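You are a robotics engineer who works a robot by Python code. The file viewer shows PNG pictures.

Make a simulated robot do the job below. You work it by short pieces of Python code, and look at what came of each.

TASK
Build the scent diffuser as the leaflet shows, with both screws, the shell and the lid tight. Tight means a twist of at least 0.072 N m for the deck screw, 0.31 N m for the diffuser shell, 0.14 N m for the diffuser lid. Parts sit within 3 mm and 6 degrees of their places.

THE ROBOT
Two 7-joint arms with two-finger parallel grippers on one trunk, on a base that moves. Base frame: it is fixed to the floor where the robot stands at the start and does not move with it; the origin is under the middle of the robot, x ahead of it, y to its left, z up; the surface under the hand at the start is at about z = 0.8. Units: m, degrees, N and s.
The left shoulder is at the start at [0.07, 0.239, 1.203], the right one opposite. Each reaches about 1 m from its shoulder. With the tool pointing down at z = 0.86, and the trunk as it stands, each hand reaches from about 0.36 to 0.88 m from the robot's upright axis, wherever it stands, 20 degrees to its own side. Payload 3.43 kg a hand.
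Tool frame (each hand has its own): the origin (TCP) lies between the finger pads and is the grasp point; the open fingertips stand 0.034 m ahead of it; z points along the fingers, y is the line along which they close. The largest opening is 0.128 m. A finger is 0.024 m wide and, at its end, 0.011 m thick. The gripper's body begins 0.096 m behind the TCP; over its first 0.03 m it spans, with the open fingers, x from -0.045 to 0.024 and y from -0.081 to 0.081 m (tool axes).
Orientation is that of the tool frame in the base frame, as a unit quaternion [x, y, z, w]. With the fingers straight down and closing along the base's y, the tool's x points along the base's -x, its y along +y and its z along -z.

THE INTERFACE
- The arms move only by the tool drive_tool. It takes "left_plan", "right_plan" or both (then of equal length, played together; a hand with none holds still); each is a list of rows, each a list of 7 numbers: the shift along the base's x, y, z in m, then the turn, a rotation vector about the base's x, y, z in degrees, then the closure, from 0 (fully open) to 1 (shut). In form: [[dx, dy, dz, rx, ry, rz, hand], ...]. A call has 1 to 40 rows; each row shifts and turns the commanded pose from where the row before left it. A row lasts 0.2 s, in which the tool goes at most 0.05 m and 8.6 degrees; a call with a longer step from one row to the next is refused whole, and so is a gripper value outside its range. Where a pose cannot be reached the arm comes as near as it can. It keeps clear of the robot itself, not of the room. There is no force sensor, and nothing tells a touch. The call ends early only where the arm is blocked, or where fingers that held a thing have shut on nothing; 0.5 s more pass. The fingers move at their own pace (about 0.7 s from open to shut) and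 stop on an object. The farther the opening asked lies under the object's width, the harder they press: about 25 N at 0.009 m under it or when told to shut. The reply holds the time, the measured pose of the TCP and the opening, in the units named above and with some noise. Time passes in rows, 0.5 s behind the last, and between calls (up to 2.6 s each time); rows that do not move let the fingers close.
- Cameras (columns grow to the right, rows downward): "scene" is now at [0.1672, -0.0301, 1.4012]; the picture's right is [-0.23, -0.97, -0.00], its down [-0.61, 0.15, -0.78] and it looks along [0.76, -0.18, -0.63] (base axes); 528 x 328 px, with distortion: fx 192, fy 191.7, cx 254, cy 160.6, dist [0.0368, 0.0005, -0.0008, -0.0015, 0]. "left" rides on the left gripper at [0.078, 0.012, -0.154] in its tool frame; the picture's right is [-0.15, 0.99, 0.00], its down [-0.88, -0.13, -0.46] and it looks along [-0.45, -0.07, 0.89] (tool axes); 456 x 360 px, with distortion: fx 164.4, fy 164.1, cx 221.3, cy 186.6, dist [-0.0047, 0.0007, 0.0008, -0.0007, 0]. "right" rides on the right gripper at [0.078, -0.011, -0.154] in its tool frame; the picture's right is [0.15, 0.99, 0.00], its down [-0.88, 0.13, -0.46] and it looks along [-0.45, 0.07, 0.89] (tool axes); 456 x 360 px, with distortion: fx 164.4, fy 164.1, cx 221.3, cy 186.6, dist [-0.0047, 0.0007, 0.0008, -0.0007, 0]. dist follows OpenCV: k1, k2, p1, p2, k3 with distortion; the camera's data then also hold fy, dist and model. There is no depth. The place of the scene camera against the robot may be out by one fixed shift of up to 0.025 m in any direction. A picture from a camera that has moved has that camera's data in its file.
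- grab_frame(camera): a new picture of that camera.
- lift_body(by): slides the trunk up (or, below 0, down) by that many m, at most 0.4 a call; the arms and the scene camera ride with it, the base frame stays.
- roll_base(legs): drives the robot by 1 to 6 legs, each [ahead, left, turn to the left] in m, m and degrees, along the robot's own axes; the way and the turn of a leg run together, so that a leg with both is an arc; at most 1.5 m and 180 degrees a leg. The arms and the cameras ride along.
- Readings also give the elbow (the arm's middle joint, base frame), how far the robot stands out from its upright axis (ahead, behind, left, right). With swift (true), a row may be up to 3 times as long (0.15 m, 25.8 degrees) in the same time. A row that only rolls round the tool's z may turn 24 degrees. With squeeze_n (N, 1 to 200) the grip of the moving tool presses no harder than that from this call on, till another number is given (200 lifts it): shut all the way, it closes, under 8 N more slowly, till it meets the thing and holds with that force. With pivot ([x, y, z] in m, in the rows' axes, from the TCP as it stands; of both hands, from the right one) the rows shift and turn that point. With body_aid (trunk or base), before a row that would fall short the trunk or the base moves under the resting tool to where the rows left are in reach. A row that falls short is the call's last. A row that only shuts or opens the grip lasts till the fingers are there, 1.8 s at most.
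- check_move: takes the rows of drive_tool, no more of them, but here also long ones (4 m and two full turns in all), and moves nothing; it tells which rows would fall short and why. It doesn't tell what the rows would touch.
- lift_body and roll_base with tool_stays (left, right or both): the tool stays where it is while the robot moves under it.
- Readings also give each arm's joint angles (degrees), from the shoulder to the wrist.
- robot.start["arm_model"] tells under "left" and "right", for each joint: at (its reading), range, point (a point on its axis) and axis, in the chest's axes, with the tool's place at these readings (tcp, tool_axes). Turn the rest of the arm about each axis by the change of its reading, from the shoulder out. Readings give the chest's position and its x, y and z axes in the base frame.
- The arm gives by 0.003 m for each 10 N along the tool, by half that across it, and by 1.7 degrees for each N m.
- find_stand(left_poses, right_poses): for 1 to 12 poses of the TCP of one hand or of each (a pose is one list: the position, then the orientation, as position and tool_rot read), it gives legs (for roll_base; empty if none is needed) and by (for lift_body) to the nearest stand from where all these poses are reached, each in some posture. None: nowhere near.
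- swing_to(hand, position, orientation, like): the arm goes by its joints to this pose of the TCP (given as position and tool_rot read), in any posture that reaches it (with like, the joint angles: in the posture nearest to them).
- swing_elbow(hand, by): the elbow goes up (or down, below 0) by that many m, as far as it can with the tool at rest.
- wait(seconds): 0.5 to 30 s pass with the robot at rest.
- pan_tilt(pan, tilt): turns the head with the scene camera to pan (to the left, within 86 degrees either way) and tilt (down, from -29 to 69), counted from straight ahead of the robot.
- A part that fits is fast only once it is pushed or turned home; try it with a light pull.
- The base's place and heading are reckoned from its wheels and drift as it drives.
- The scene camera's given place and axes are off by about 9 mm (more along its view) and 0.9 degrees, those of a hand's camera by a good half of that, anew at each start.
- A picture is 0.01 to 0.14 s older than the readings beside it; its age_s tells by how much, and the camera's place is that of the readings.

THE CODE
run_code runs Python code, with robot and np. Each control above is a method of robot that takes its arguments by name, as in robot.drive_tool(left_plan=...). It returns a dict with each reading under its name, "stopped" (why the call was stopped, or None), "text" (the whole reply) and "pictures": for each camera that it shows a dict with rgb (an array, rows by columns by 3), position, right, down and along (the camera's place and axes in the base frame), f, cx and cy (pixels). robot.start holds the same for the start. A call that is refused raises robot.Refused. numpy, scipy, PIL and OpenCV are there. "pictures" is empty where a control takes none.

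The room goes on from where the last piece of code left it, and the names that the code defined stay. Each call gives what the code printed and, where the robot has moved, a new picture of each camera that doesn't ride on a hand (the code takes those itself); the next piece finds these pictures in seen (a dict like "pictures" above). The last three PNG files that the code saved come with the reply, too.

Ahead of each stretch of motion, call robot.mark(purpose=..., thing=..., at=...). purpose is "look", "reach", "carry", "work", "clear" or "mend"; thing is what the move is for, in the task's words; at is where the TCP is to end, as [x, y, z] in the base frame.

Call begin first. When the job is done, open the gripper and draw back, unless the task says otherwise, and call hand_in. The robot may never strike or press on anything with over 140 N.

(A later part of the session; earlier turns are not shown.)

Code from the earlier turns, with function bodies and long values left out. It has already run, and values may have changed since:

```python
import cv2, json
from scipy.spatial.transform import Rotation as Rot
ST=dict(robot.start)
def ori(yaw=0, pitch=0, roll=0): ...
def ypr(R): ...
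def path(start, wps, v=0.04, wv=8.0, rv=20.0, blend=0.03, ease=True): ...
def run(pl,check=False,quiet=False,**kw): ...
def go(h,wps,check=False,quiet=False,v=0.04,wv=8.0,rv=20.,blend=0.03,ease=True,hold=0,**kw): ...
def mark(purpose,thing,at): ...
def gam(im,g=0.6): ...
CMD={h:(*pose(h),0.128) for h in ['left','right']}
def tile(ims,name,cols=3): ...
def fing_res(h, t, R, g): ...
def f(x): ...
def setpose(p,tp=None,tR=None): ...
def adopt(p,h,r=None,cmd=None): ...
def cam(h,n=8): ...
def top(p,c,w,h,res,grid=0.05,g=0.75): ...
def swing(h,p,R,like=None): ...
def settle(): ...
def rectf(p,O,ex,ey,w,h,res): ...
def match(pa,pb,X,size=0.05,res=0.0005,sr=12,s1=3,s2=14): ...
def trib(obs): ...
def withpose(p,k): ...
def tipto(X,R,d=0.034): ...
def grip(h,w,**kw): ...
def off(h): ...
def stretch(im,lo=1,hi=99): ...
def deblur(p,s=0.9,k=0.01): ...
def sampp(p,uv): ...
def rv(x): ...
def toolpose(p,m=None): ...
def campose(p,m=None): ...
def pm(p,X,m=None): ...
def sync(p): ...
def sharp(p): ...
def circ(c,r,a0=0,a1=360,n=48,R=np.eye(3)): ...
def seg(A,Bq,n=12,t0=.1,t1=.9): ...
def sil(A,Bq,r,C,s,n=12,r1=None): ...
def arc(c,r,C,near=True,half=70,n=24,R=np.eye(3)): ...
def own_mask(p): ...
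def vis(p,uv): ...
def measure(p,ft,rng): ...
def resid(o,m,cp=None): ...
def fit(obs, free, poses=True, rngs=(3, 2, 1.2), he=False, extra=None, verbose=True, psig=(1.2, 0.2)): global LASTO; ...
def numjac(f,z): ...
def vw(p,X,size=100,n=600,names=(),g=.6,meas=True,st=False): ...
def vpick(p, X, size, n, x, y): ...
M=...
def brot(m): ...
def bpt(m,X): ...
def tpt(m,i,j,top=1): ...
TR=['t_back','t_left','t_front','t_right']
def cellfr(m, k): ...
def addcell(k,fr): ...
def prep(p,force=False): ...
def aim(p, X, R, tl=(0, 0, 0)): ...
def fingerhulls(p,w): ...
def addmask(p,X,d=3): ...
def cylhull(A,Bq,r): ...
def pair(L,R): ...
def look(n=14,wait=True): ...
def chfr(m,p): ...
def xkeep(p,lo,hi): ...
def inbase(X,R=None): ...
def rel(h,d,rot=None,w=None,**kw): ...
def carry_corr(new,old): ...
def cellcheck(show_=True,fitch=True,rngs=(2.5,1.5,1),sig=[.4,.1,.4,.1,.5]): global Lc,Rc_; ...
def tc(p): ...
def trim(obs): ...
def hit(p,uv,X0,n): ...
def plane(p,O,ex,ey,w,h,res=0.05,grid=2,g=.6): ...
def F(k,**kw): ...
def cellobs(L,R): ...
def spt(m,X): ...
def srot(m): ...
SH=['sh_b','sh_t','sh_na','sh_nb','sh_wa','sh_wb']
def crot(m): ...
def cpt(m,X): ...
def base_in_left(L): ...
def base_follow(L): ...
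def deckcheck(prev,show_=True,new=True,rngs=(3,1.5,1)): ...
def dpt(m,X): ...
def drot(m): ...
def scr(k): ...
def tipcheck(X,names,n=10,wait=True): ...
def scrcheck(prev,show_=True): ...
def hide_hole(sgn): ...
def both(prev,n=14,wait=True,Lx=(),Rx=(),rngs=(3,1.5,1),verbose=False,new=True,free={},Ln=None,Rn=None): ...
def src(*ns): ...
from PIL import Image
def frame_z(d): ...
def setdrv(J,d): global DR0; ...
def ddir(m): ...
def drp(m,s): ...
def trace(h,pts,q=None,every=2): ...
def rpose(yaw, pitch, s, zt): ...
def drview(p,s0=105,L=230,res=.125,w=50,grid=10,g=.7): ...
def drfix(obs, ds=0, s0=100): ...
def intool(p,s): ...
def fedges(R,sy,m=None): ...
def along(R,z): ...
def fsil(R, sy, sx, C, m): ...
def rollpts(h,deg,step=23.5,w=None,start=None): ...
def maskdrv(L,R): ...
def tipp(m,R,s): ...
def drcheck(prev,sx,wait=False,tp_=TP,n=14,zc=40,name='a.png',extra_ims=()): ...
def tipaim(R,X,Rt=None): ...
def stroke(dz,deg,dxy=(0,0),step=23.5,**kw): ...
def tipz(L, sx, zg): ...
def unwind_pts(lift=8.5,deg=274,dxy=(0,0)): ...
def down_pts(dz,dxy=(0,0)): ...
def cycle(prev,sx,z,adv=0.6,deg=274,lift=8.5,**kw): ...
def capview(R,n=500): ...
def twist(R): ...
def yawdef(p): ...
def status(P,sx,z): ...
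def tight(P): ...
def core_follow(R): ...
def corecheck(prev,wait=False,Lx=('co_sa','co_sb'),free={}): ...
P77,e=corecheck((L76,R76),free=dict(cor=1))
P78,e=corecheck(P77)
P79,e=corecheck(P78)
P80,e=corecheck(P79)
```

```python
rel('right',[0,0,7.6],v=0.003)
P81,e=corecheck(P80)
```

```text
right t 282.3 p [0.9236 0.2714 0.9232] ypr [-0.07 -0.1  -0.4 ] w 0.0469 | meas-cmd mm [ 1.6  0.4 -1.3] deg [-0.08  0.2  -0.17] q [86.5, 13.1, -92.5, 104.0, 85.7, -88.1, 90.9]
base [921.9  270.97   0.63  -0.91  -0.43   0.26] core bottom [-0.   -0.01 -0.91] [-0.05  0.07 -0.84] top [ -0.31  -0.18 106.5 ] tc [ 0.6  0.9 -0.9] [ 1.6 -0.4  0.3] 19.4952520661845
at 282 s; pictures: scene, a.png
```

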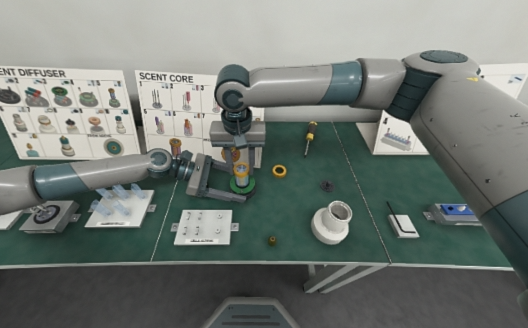

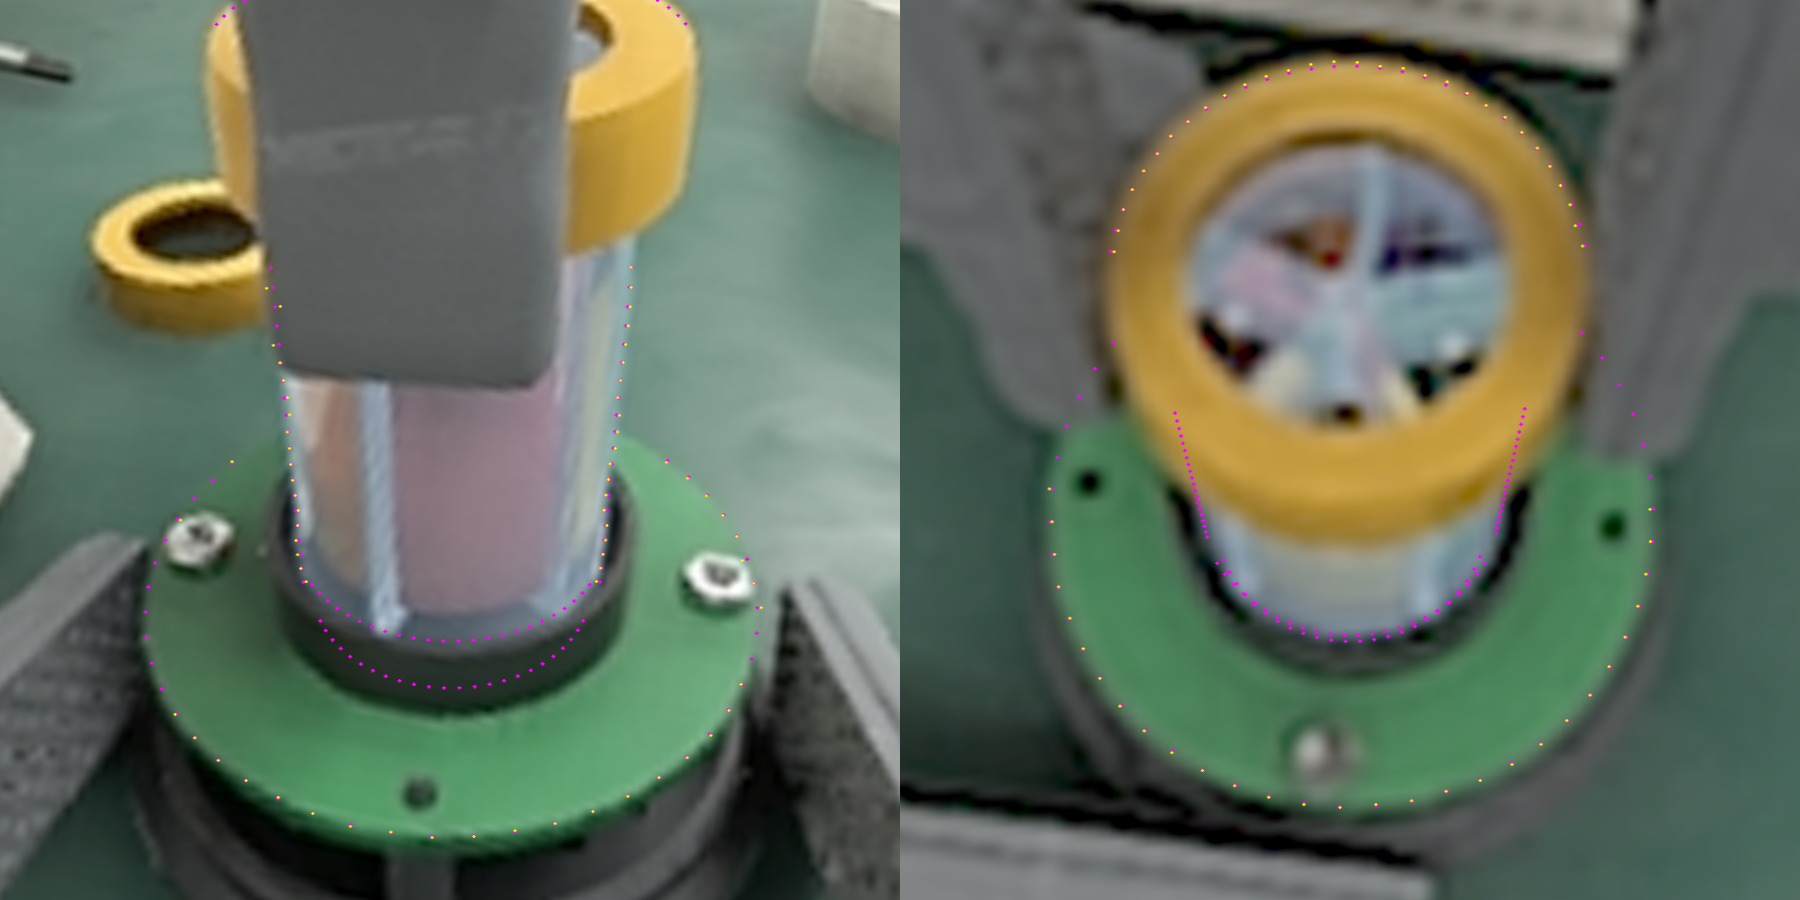

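```python
p,R,_=CMD['right'];p=p-[0,0,0.002]
mark('clear','scent core',p+[0,0,0.05])
lp,lR,_=CMD['left']
pR=[(p,R,0.0),(p,R,0.0),(p,R,0.066),(p+[0,0,0.008],R,0.07),(p+[0,0,0.03],R,0.078),(p+[0,0,0.05],R,0.078)]
pL=[(lp,lR,0.0)]*2+[(lp,lR,0.11)]*2
pL+=path(pL[-1],[(lp+[0,0.045,0.01],lR,0.11)],v=0.02)
Rs=ori(225);sg=tipto(spt(M,[0,0,62])/1000,Rs)
pR+=path(pR[-1],[((0.875,0.185,0.98),ori(80)),((0.83,0.095,0.98),ori(160)),(sg+[0,0,0.075],Rs)],wv=20)
print(len(pR),trace('right',pR,every=20))
mark('reach','diffuser shell',sg)
run({'left':pL,'right':pR},swift=True)
L82,R82=look(14)
M['base'][2]=0;M['base'][4:]=[-.35,.05]
LN=['or_o','or_i','t_right','t_front','sh_b','sh_na','sh_nb','dk_o','sk_b']
M['co']=np.r_[bpt(M,[0,0,32.6])[:2],32.6,0,0]
addmask(L82,cylhull(cpt(M,[0,0,0]),cpt(M,[0,0,74]),24))
fit([(L82,LN),(R82,['or_o','or_i','t_front','t_right','t_back']+SH)],dict(base=[1,1,.1,1,.1,.1],sh=[1,1,.01,.01,.01]),rngs=(3,2,1.2))
print(tc(R82))
tile([vw(p,spt(M,[0,0,60]),170,900,SH,g=.9) for p in(L82,R82)],'b.png',2)
```

```text
0 [0.922 0.271 0.923] [ 0.  0. -0.] [ 86.  14. -93. 104.  85. -88.  90.] 0.0000 elbow [ 0.89 -0.06  1.18] wrist [0.92 0.27 1.16]
18 [0.789 0.019 0.97 ] [-135.   -0.    0.] [  89.   53.  -88.  142.   90.  -91. -136.] 0.0000 elbow [ 0.75 -0.32  1.2 ] wrist [0.79 0.02 1.21]
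19 [  88.5189   53.1286  -88.3766  142.1027   89.7475  -90.7773 -136.3611]
left t 287.5 p [0.9211 0.3399 0.8358] ypr [ 90.23 -64.75   0.4 ] w 0.1098 | meas-cmd mm [ 0.9  1.2 -1.9] deg [-0.1   0.36 -0.05] q [55.5, 52.0, -84.4, 104.3, 131.2, -34.1, 99.8]
right t 287.5 p [0.7907 0.0188 0.9703] ypr [-135.35   -0.12   -0.11] w 0.0774 | meas-cmd mm [ 1.3 -0.3 -0.1] deg [ 0.16 -0.01 -0.35] q [87.9, 52.5, -86.6, 142.5, 90.5, -91.9, -135.1]
base [921.9  271.39  -0.    -0.9   -0.34   0.04] +- [0.4  0.35 0.1  1.   0.1  0.1 ]
sh [789.14  19.34   0.    -0.     0.  ] +- [0.36 0.46 0.01 0.01 0.01]
P227 [-0.67 -1.35  0.83  0.12 -0.01 -0.09] +- [0.49 0.26 0.27 0.08 0.09 0.11]
P228 [ 0.72  1.26  0.53  0.15  0.05 -0.1 ] +- [0.45 0.57 0.55 0.12 0.13 0.12]
P227 left or_o:18/0.07 or_i:20/0.07 t_right:10/0.12 t_front:11/0.05 sh_b:29/0.08 sh_na:12/0.12 sh_nb:11/0.21 dk_o:32/0.10 sk_b:5/0.05
P228 right or_o:0/0.00 or_i:0/0.00 t_front:1/0.04 t_right:3/0.17 t_back:0/0.00 sh_b:24/0.20 sh_t:24/0.08 sh_na:12/0.27 sh_nb:9/0.04 sh_wa:12/0.18 sh_wb:12/0.07
[2.1 1.1 0.5]
at 288 s; pictures: scene, b.png
```

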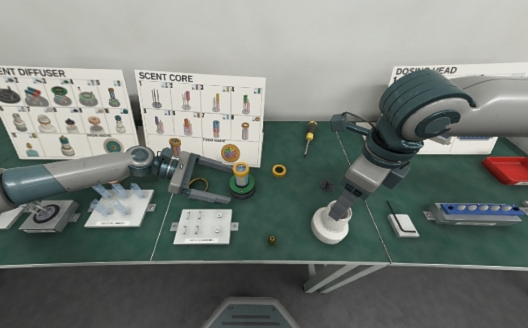

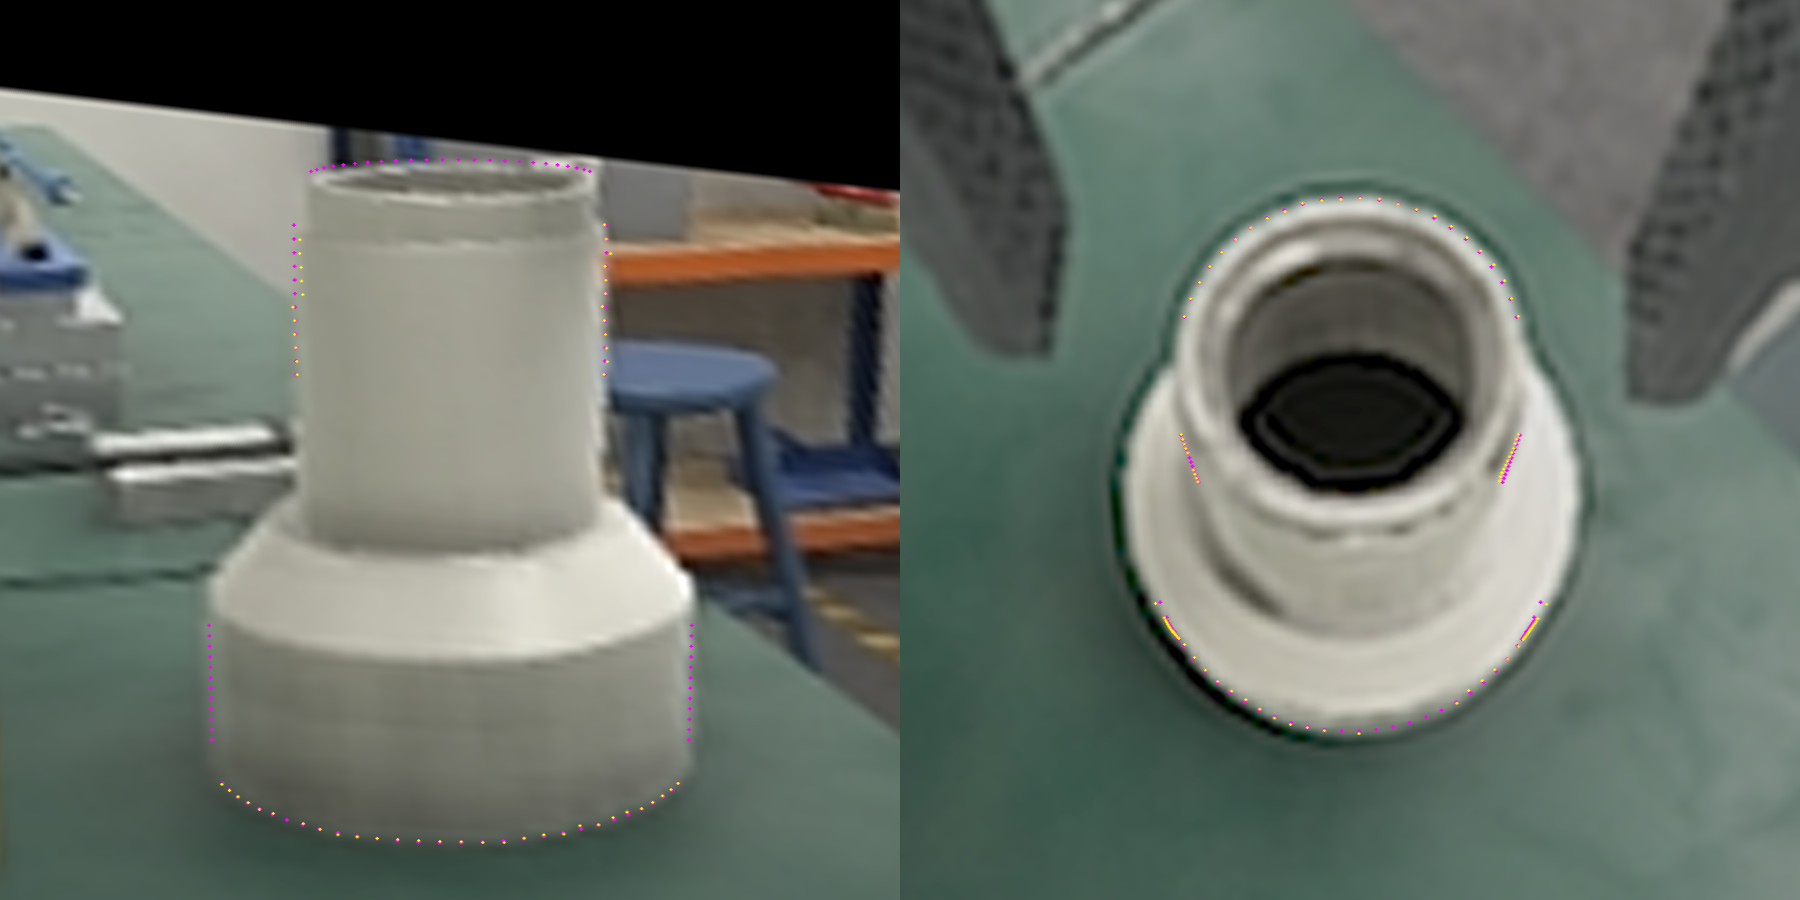

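```python
Rs=ori(240)
sg,sR=aim(R82,spt(M,[0,0,53]),Rs,(0,0,34));sg+=np.array([0.0005,0.0004,0]);print(sg,ypr(sR))
go('right',[(sg,sR,0.072)],v=0.025,hold=0)
L83,R83=look(14,False);carry_corr((L83,R83),(L82,R82));pair(L83,R83)
addmask(L83,cylhull(cpt(M,[0,0,0]),cpt(M,[0,0,74]),24))
fit([(L83,LN),(R83,['t_front','t_right','t_back']+SH)],{},rngs=(3,2,1.2))
tp,tR=toolpose(R83);print([tR.T@(spt(M,[0,0,z])-tp) for z in(0,80,112)],tc(R83))
tile([vw(p,spt(M,[0,0,60]),170,900,SH+[fedges(R83,1),fedges(R83,-1)],g=.9) for p in(L83,R83)],'b.png',2)
```

```text
[0.7876 0.0186 0.8859] [-119.666     0.1038    0.1217]
right t 289.6 p [0.7901 0.0172 0.8849] ypr [-119.74    0.11   -0.02] w 0.0714 | meas-cmd mm [ 2.5 -1.5 -1. ] deg [ 0.06  0.13 -0.07] q [79.0, 52.4, -93.9, 140.8, 75.8, -87.3, -151.6]
P229 [-0.68 -1.42  0.99  0.14 -0.03 -0.1 ] +- [0.18 0.2  0.19 0.04 0.05 0.05]
P230 [ 0.59  1.16  0.79  0.09 -0.08 -0.  ] +- [0.13 0.23 0.33 0.16 0.11 0.2 ]
P229 left or_o:17/0.07 or_i:19/0.07 t_right:10/0.12 t_front:11/0.08 sh_b:29/0.05 sh_na:3/0.07 sh_nb:5/0.44 dk_o:33/0.12 sk_b:0/0.00
P230 right t_front:0/0.00 t_right:0/0.00 t_back:0/0.00 sh_b:30/0.15 sh_t:23/0.07 sh_na:1/0.01 sh_nb:6/0.10 sh_wa:12/0.06 sh_wb:12/0.05
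[array([ 0.0814, -1.8576, 86.2881]), array([ 0.0928, -1.8516,  6.2881]), array([  0.0974,  -1.8492, -25.7119])] [ 3.1 -0.3 -0.2]
at 290 s; pictures: scene, b.png
```

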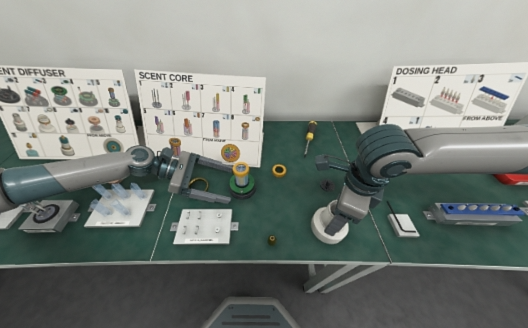

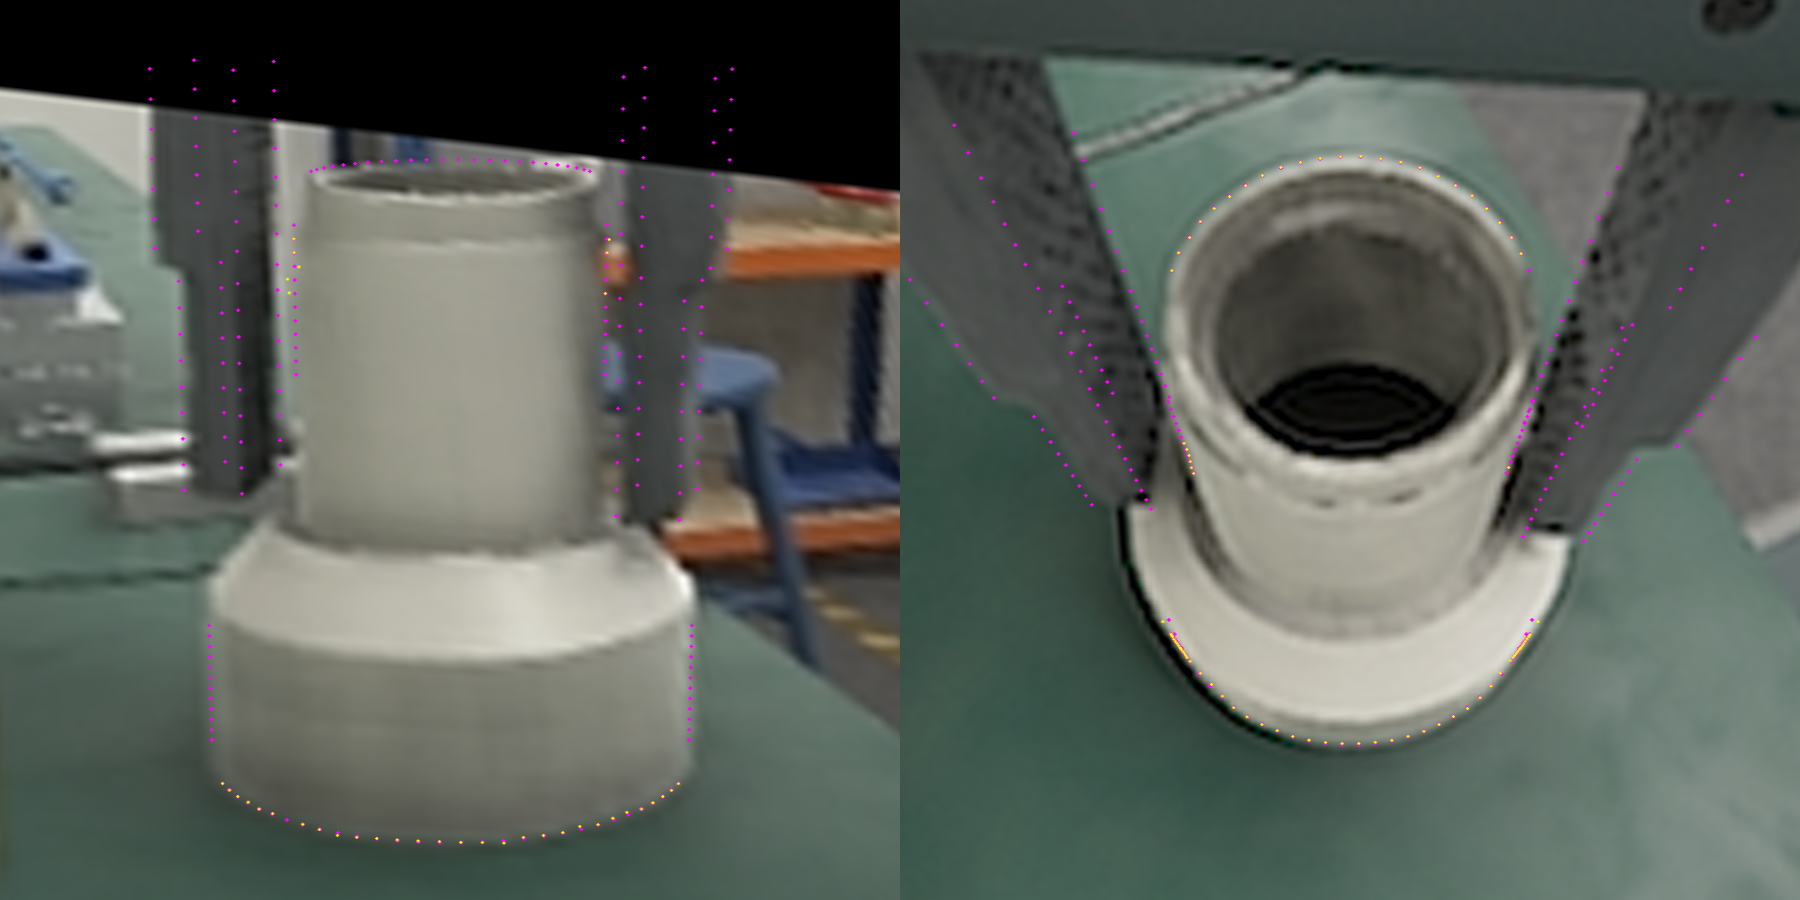

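```python
grip('right',0.0)
assert 0.052<ST['right_width']<0.061
R84=prep(cam('right',14));R84.pop('mask',None);M[R84['key']]=M[R83['key']].copy()
tp,tR=toolpose(R84);M['sh'][:2]=(tp+tR@[0,0,86.3])[:2]
fit([(R84,['sh_b','sh_t','sh_wa','sh_wb'])],dict(sh=[1,1,.3,.2,.2]),poses=False,rngs=(2,1.2,1))
SIR=[tR.T@(spt(M,[0,0,z])-tp) for z in(0,112)];print(SIR)
Rt=ori(255);cp=(bpt(M,[0,0,112])-Rt@SIR[0]-np.array([0.3,0.8,0.5]))/1000
p=CMD['right'][0]
wp=[(p+[0.005,0.005,0.09],None),(p+[0.06,0.11,0.135],ori(248)),(cp+[0,0,0.02],Rt),(cp-[0,0,0.025],Rt)]
go('right',wp,check=True)
mark('carry','diffuser shell',cp-[0,0,0.1])
go('right',wp,v=0.035,hold=1)
LN=['or_o','or_i','t_right','t_front','dk_o','rg_o'];RN=['or_o','or_i','rg_o']+TR
def shell_follow(R):
    tp,tR=toolpose(R);a,b=[tp+tR@c for c in SIR];d=(b-a)/112;M['sh']=np.array([a[0],a[1],a[2]-M['zt'],-np.degrees(d[1]),np.degrees(d[0])])
L85,R85=look(14,False);M[L85['key']]=M[L83['key']].copy();shell_follow(R85)
Image.fromarray(cv2.resize(np.hstack([gam(L85['rgb'],.8),gam(sharp(R85)['rgb'],.8)]),None,fx=2,fy=2,interpolation=cv2.INTER_CUBIC)).save('b.png')
```

```text
right t 290.6 p [0.7901 0.0173 0.8851] ypr [-119.74    0.09   -0.13] w 0.0569 | meas-cmd mm [ 2.5 -1.4 -0.8] deg [ 0.14  0.22 -0.07] q [79.1, 52.4, -93.9, 140.8, 75.9, -87.4, -151.6]
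sh [790.47  18.67   0.1    0.05   0.06] +- [0.13 0.13 0.24 0.14 0.13]
P231 right sh_b:29/0.16 sh_t:19/0.07 sh_wa:12/0.08 sh_wb:12/0.04
[array([ 0.0841, -0.111 , 86.3865]), array([  0.1019,  -0.1766, -25.6135])]
12 rows; every row is in reach
right t 294.3 p [0.9218 0.2747 0.9727] ypr [-105.02   -0.07    0.15] w 0.0569 | meas-cmd mm [0.1 3.5 0.4] deg [ 0.03 -0.16 -0.02] q [90.3, 13.3, -89.0, 104.8, 90.1, -90.9, -163.8]
at 294 s; pictures: scene, b.png
```

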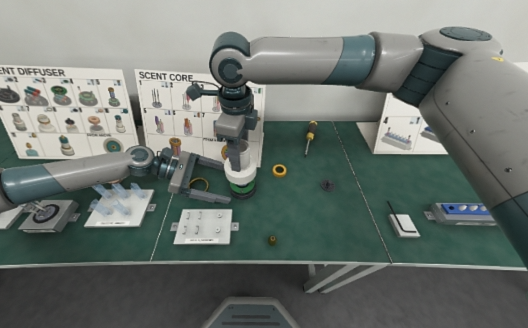

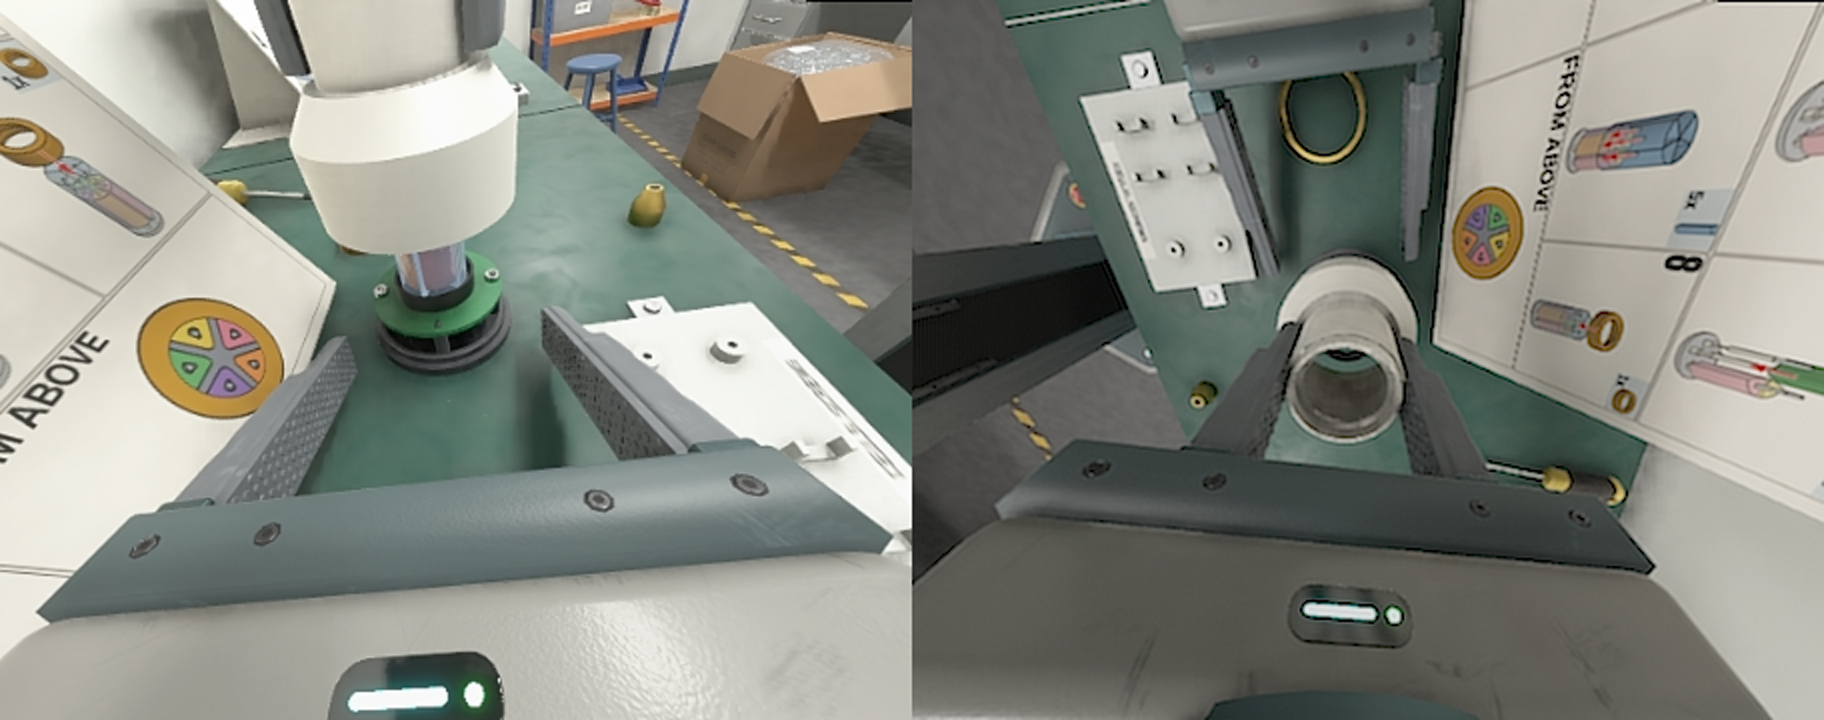

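```python
def same_pose(new,old):
    tp,tR=toolpose(old);M[new['key']]=np.r_[tp-new['tp']*1000,Rot.from_matrix(tR@new['tR'].T).as_rotvec(degrees=True)]
LREF=toolpose(L83)
def shellcheck(prev,new=True,Ln=None,Rn=None,Ls=('sh_b','sh_wa','sh_wb'),free={},verbose=False,name='a.png',zc=50):
    L,R=look(14,False) if new else prev
    if new: M[R['key']]=M[prev[1]['key']].copy()
    same_pose(L,L83);pair(L,R);shell_follow(R)
    for p in(L,R): addmask(p,np.r_[cylhull(spt(M,[0,0,0]),spt(M,[0,0,34]),47.5),cylhull(spt(M,[0,0,50]),spt(M,[0,0,112]),30)])
    def tie(m):
        tp,tR=toolpose(L,m);tq,tS=toolpose(R,m)
        return np.r_[(tp-LREF[0])/.15,Rot.from_matrix(tR@LREF[1].T).as_rotvec(degrees=True)/.04,(tS.T@(spt(m,[0,0,0])-tq)-SIR[0])/.4,(tS.T@(spt(m,[0,0,112])-tq)-SIR[1])/[.2,.2,.6]]
    fr=dict(sh=[3,3,3,2,2]);Ln=LN if Ln is None else Ln;Rn=RN if Rn is None else Rn
    fit([(L,Ln),(R,Rn)],fr,rngs=(3,1.5),verbose=False,extra=tie);e0=inbase(spt(M,[0,0,0]))
    fit([(L,Ln+[F(k,nomask=True) for k in Ls]),(R,Rn+[F('sh_t',nomask=True)])],dict(fr,**free),rngs=(2,1.2,1),verbose=verbose,extra=tie)
    e=inbase(spt(M,[0,0,0]));print('base',M['base'].round(2),'shell bottom',e0.round(2),e.round(2),'top',inbase(spt(M,[0,0,112])).round(2),'tc',tc(R),'yawdef',np.round(yawdef(R),2),'w',R['w'])
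    tile([vw(p,bpt(M,[0,0,zc]),140,900,['sh_b','sh_wa','sh_wb','sh_t','b_bot','dk_o'],g=.8) for p in(L,R)],name,2)
    return (L,R),e
LN=['t_right','t_front','dk_o','b_bot']
P85,e=shellcheck((L85,R85),False,verbose=True,free=dict(base=[.3,.3,.05,.01,.05,.05]))
```

```text
sh [922.67 273.04  88.11  -0.07  -0.26] +- [0.17 0.26 0.25 0.25 0.2 ]
base [921.95 271.14   0.    -0.9   -0.33   0.04] +- [0.17 0.2  0.05 0.01 0.05 0.05]
P232 [ 0.46 -0.07 -0.4   0.14 -0.04 -0.12] +- [0.12 0.13 0.11 0.04 0.03 0.04]
P233 [ 0.56 -1.6   1.25  0.04 -0.08 -0.11] +- [0.31 0.41 0.29 0.13 0.09 0.08]
P232 left t_right:10/0.23 t_front:11/0.04 dk_o:30/0.14 b_bot:28/0.61 sh_b:30/0.06 sh_wa:12/0.08 sh_wb:12/0.08
P233 right or_o:0/0.00 or_i:0/0.00 rg_o:26/0.10 t_back:4/0.24 t_left:10/0.05 t_front:20/0.11 t_right:13/0.07 sh_t:23/0.05
base [921.95 271.14   0.    -0.9   -0.33   0.04] shell bottom [ 0.85  1.71 87.82] [ 0.63  1.4  88.11] top [  0.05   0.88 200.11] tc [0.6 1.9 1.7] yawdef [-0.13 -0.02] w 0.0569
at 294 s; pictures: a.png
```

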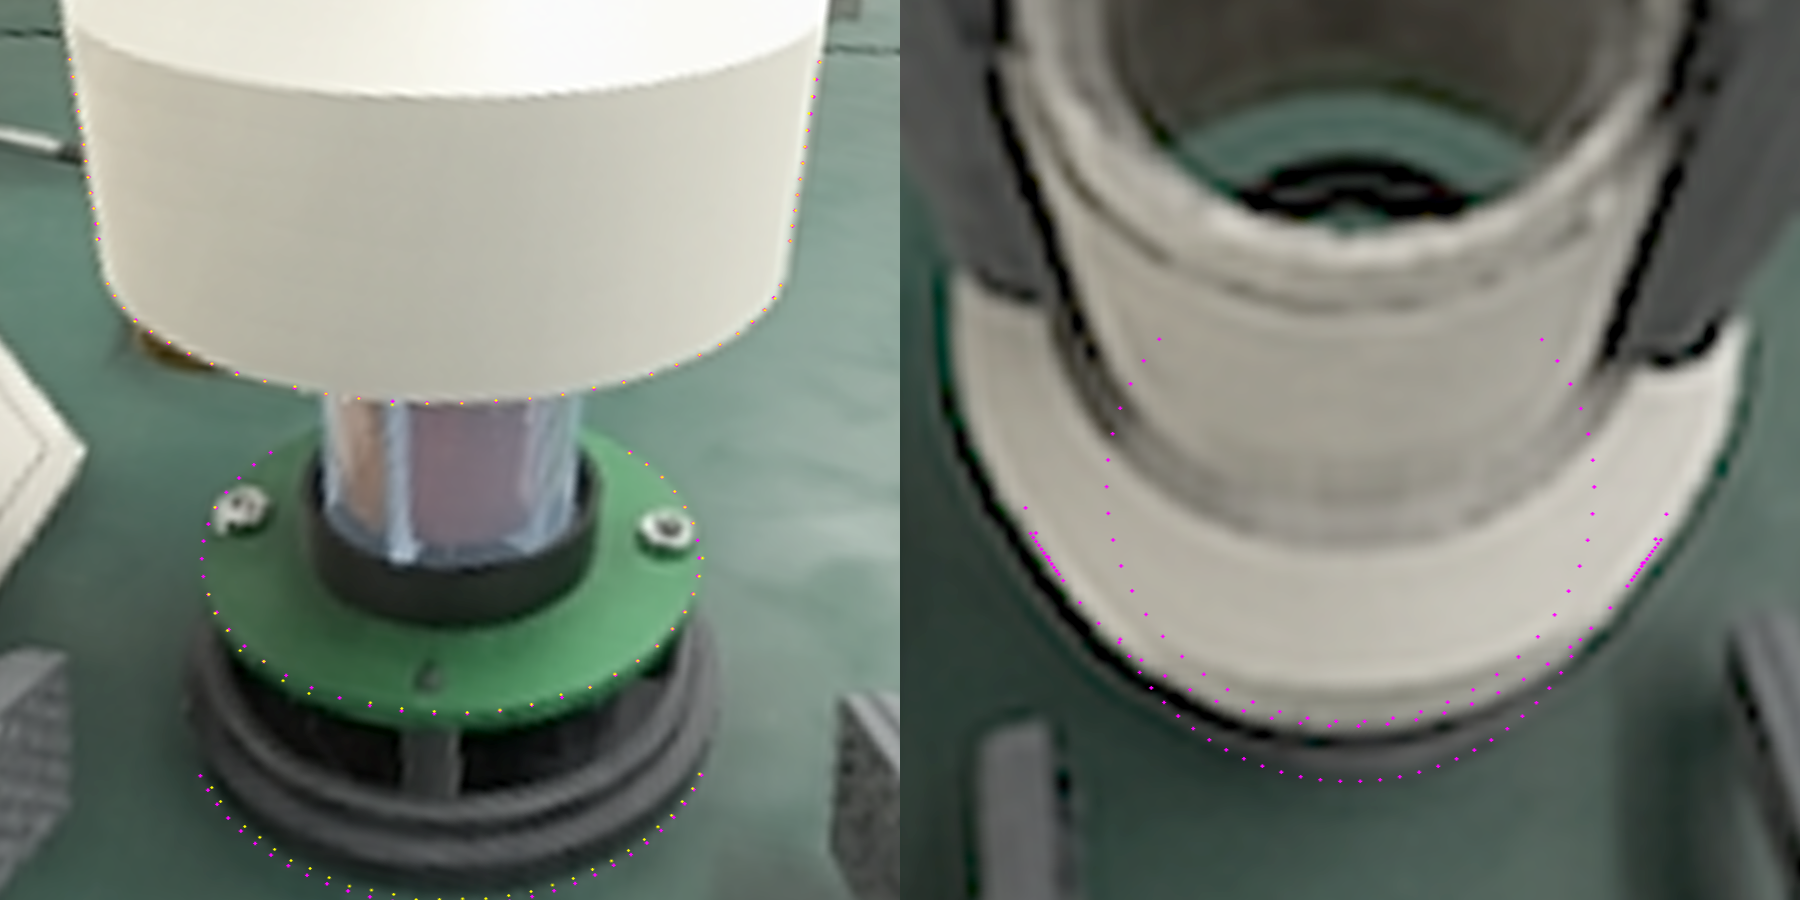

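```python
LN=['t_right','t_front','dk_o']
rel('right',[-0.4,-0.5,-24],v=0.01)
P86,e=shellcheck(P85,free=dict(base=[.3,.3,.05,.01,.05,.05]))
```

```text
right t 295.5 p [0.9225 0.2707 0.9482] ypr [-105.02   -0.07    0.15] w 0.0569 | meas-cmd mm [ 1.1  0.1 -0.1] deg [ 0.03 -0.16 -0.02] q [88.2, 13.6, -90.3, 105.1, 87.7, -89.6, -163.8]
base [921.99 271.3    0.    -0.9   -0.34   0.04] shell bottom [ 0.15 -0.74 62.92] [-0.08 -1.13 63.76] top [ -0.5   -1.76 175.76] tc [ 0.4 -0.2  1.3] yawdef [-0.12 -0.02] w 0.0569
at 296 s; pictures: scene, a.png
```

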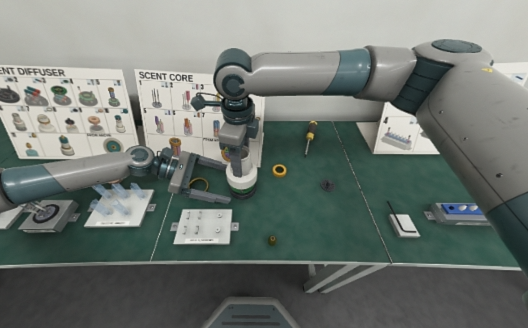

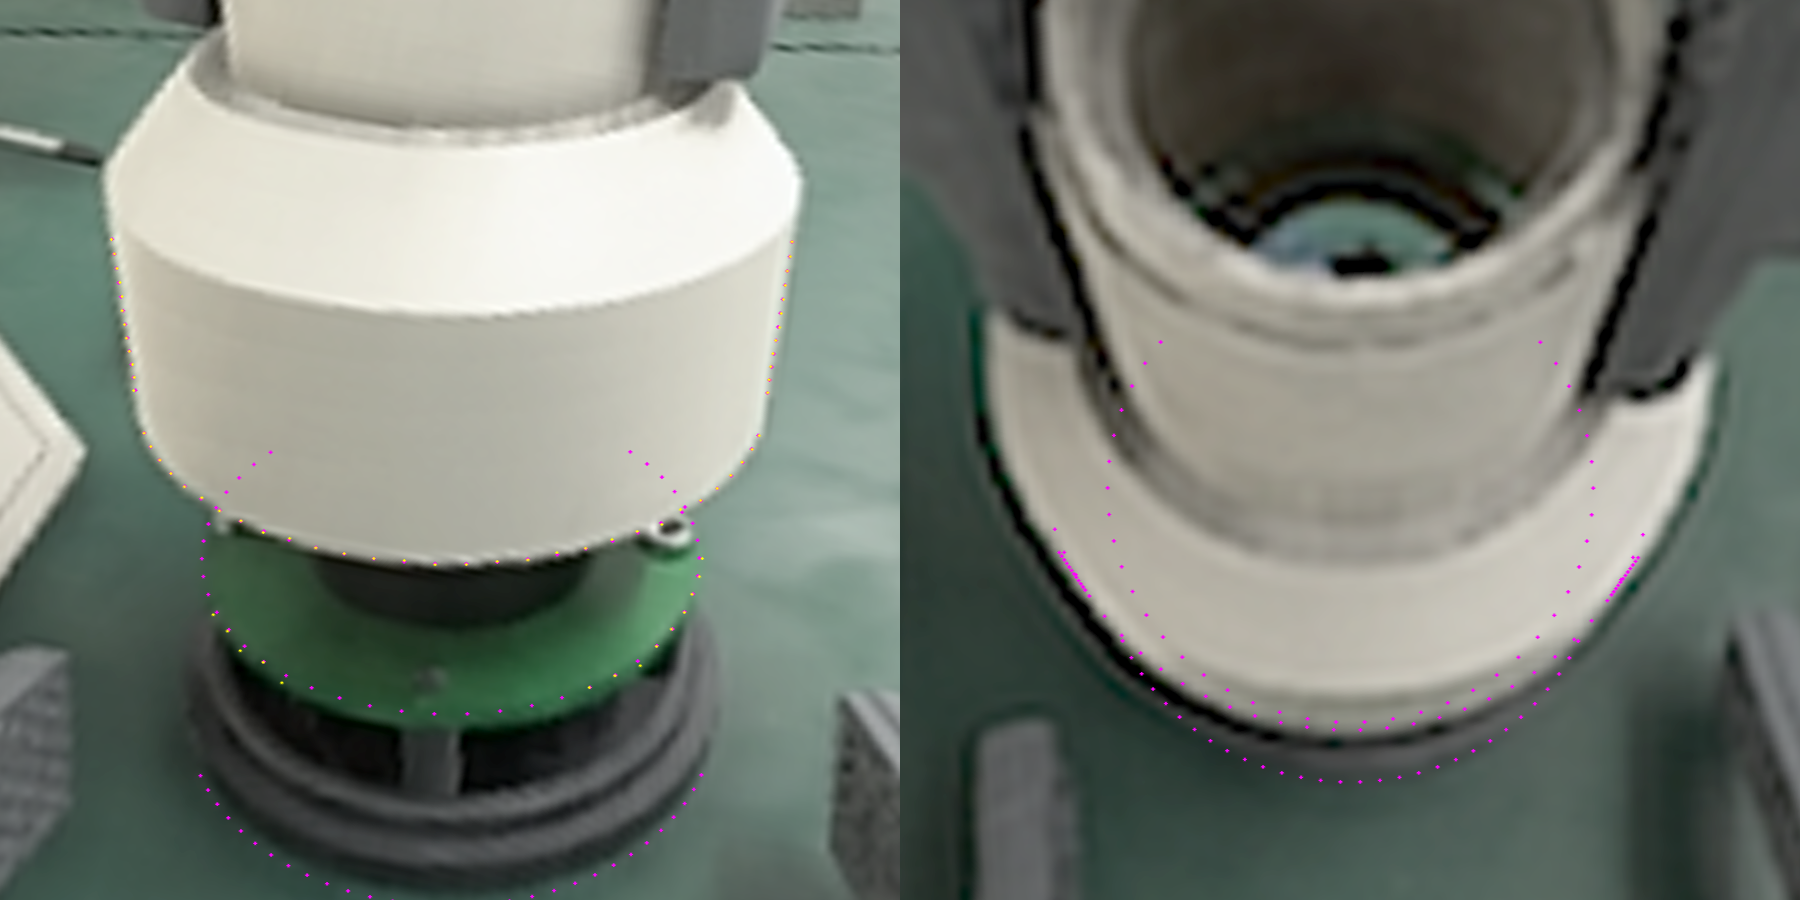

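```python
p,R,w=CMD['right']
go('right',[(p+[0.0001,0.0008,-0.003],None),(p+[0.0001,0.0008,-0.027],None)],v=0.007,blend=0)
LN=['t_right','t_front','or_o','or_i']
P87,e=shellcheck(P86)
```

```text
right t 297.0 p [0.9231 0.2694 0.9214] ypr [-105.02   -0.07    0.15] w 0.0569 | meas-cmd mm [ 1.6 -2.   0.1] deg [ 0.03 -0.16 -0.02] q [85.9, 13.6, -91.9, 104.7, 85.0, -88.2, -164.1]
base [921.99 271.3    0.    -0.9   -0.34   0.04] shell bottom [ 0.85 -1.32 35.09] [ 0.89 -1.61 35.71] top [  0.28  -2.12 147.71] tc [ 1.1 -1.6  0.2] yawdef [-0.13 -0.02] w 0.0569
at 297 s; pictures: scene, a.png
```

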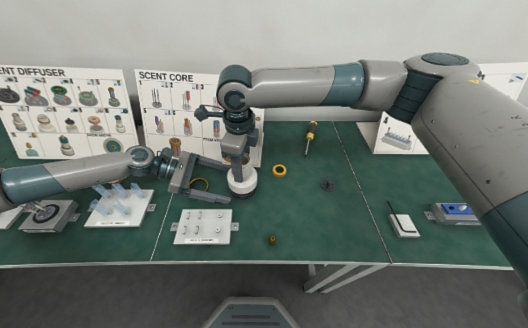

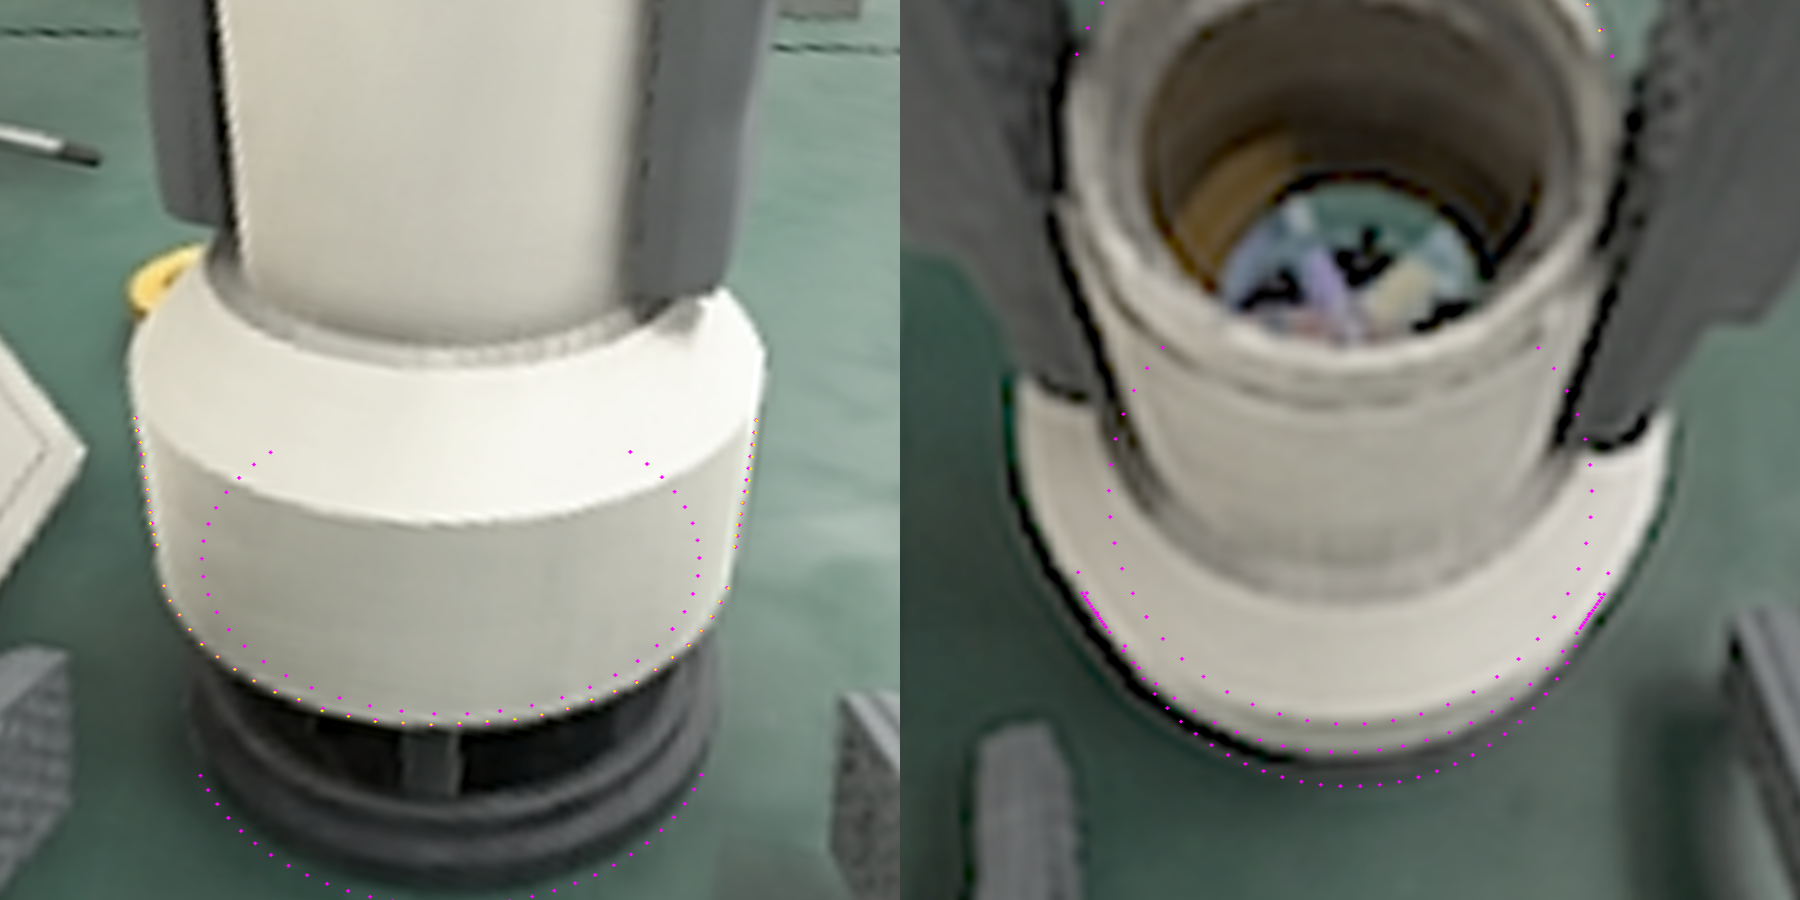

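```python
p,R,w=CMD['right'];d=np.array([-0.0006,0.0014,0])
pts=[(p+d,R,w),(p+d-[0,0,0.002],R,w)]+[(p+d-[0,0,z/1000],R,w) for z in(6,11,16,18)]
run({'right':pts})
P88,e=shellcheck(P87,zc=35)
```

```text
right t 298.6 p [0.9221 0.2715 0.9016] ypr [-105.02    0.04    0.11] w 0.0569 | meas-cmd mm [ 1.3 -1.4 -1.7] deg [-0.06 -0.1  -0.02] q [84.5, 13.4, -92.9, 104.1, 83.3, -87.3, -164.2]
base [921.99 271.3    0.    -0.9   -0.34   0.04] shell bottom [ 0.04  0.46 16.71] [ 0.58  0.03 18.32] top [ -0.15  -0.19 130.32] tc [ 1.3 -1.2  0.8] yawdef [-0.16 -0.02] w 0.0569
at 299 s; pictures: scene, a.png
```

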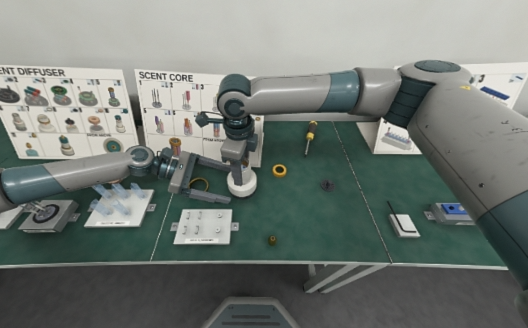

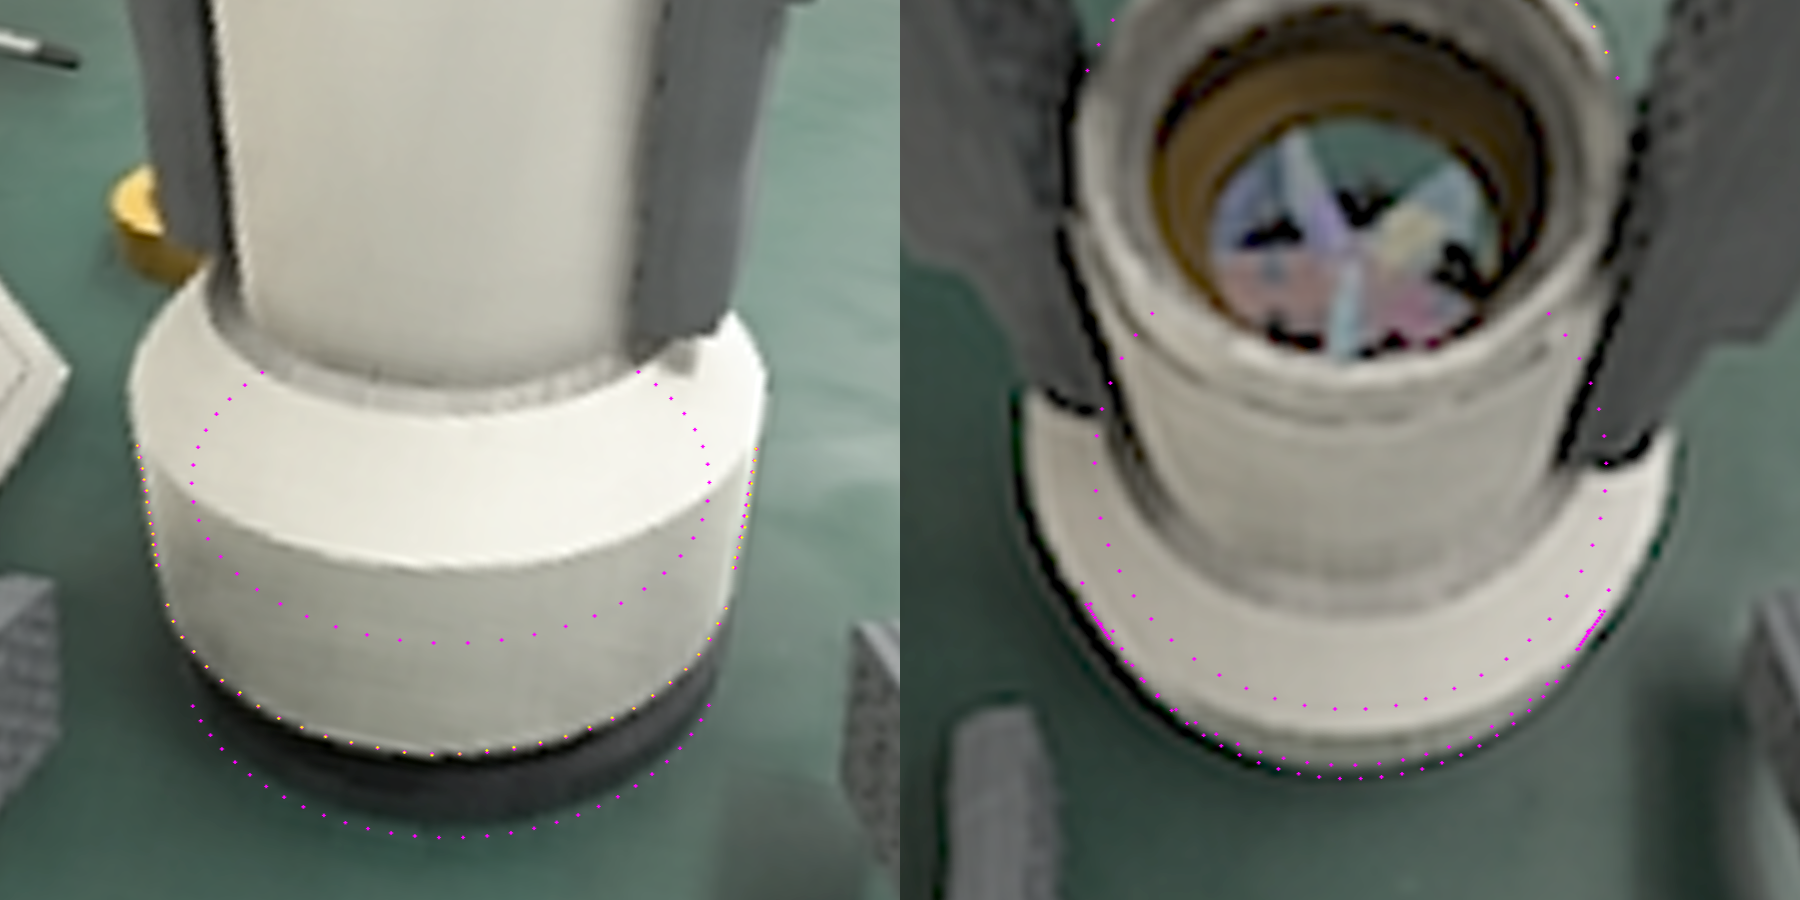

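```python
rel('right',[-0.2,0.2,-8],v=0.003)
P89,e=shellcheck(P88,zc=35)
```

```text
right t 299.5 p [0.9217 0.2719 0.8971] ypr [-105.02   -0.11    0.04] w 0.0569 | meas-cmd mm [ 1.  -1.2  1.8] deg [ 0.1  -0.06 -0.02] q [84.0, 13.3, -93.1, 103.9, 82.9, -87.0, -164.4]
base [921.99 271.3    0.    -0.9   -0.34   0.04] shell bottom [ 0.01  0.27 11.28] [ 0.45 -0.17 12.46] top [ -0.28  -0.59 124.46] tc [ 1.3 -1.8  2.9] yawdef [-0.12 -0.02] w 0.0569
at 300 s; pictures: scene, a.png
```

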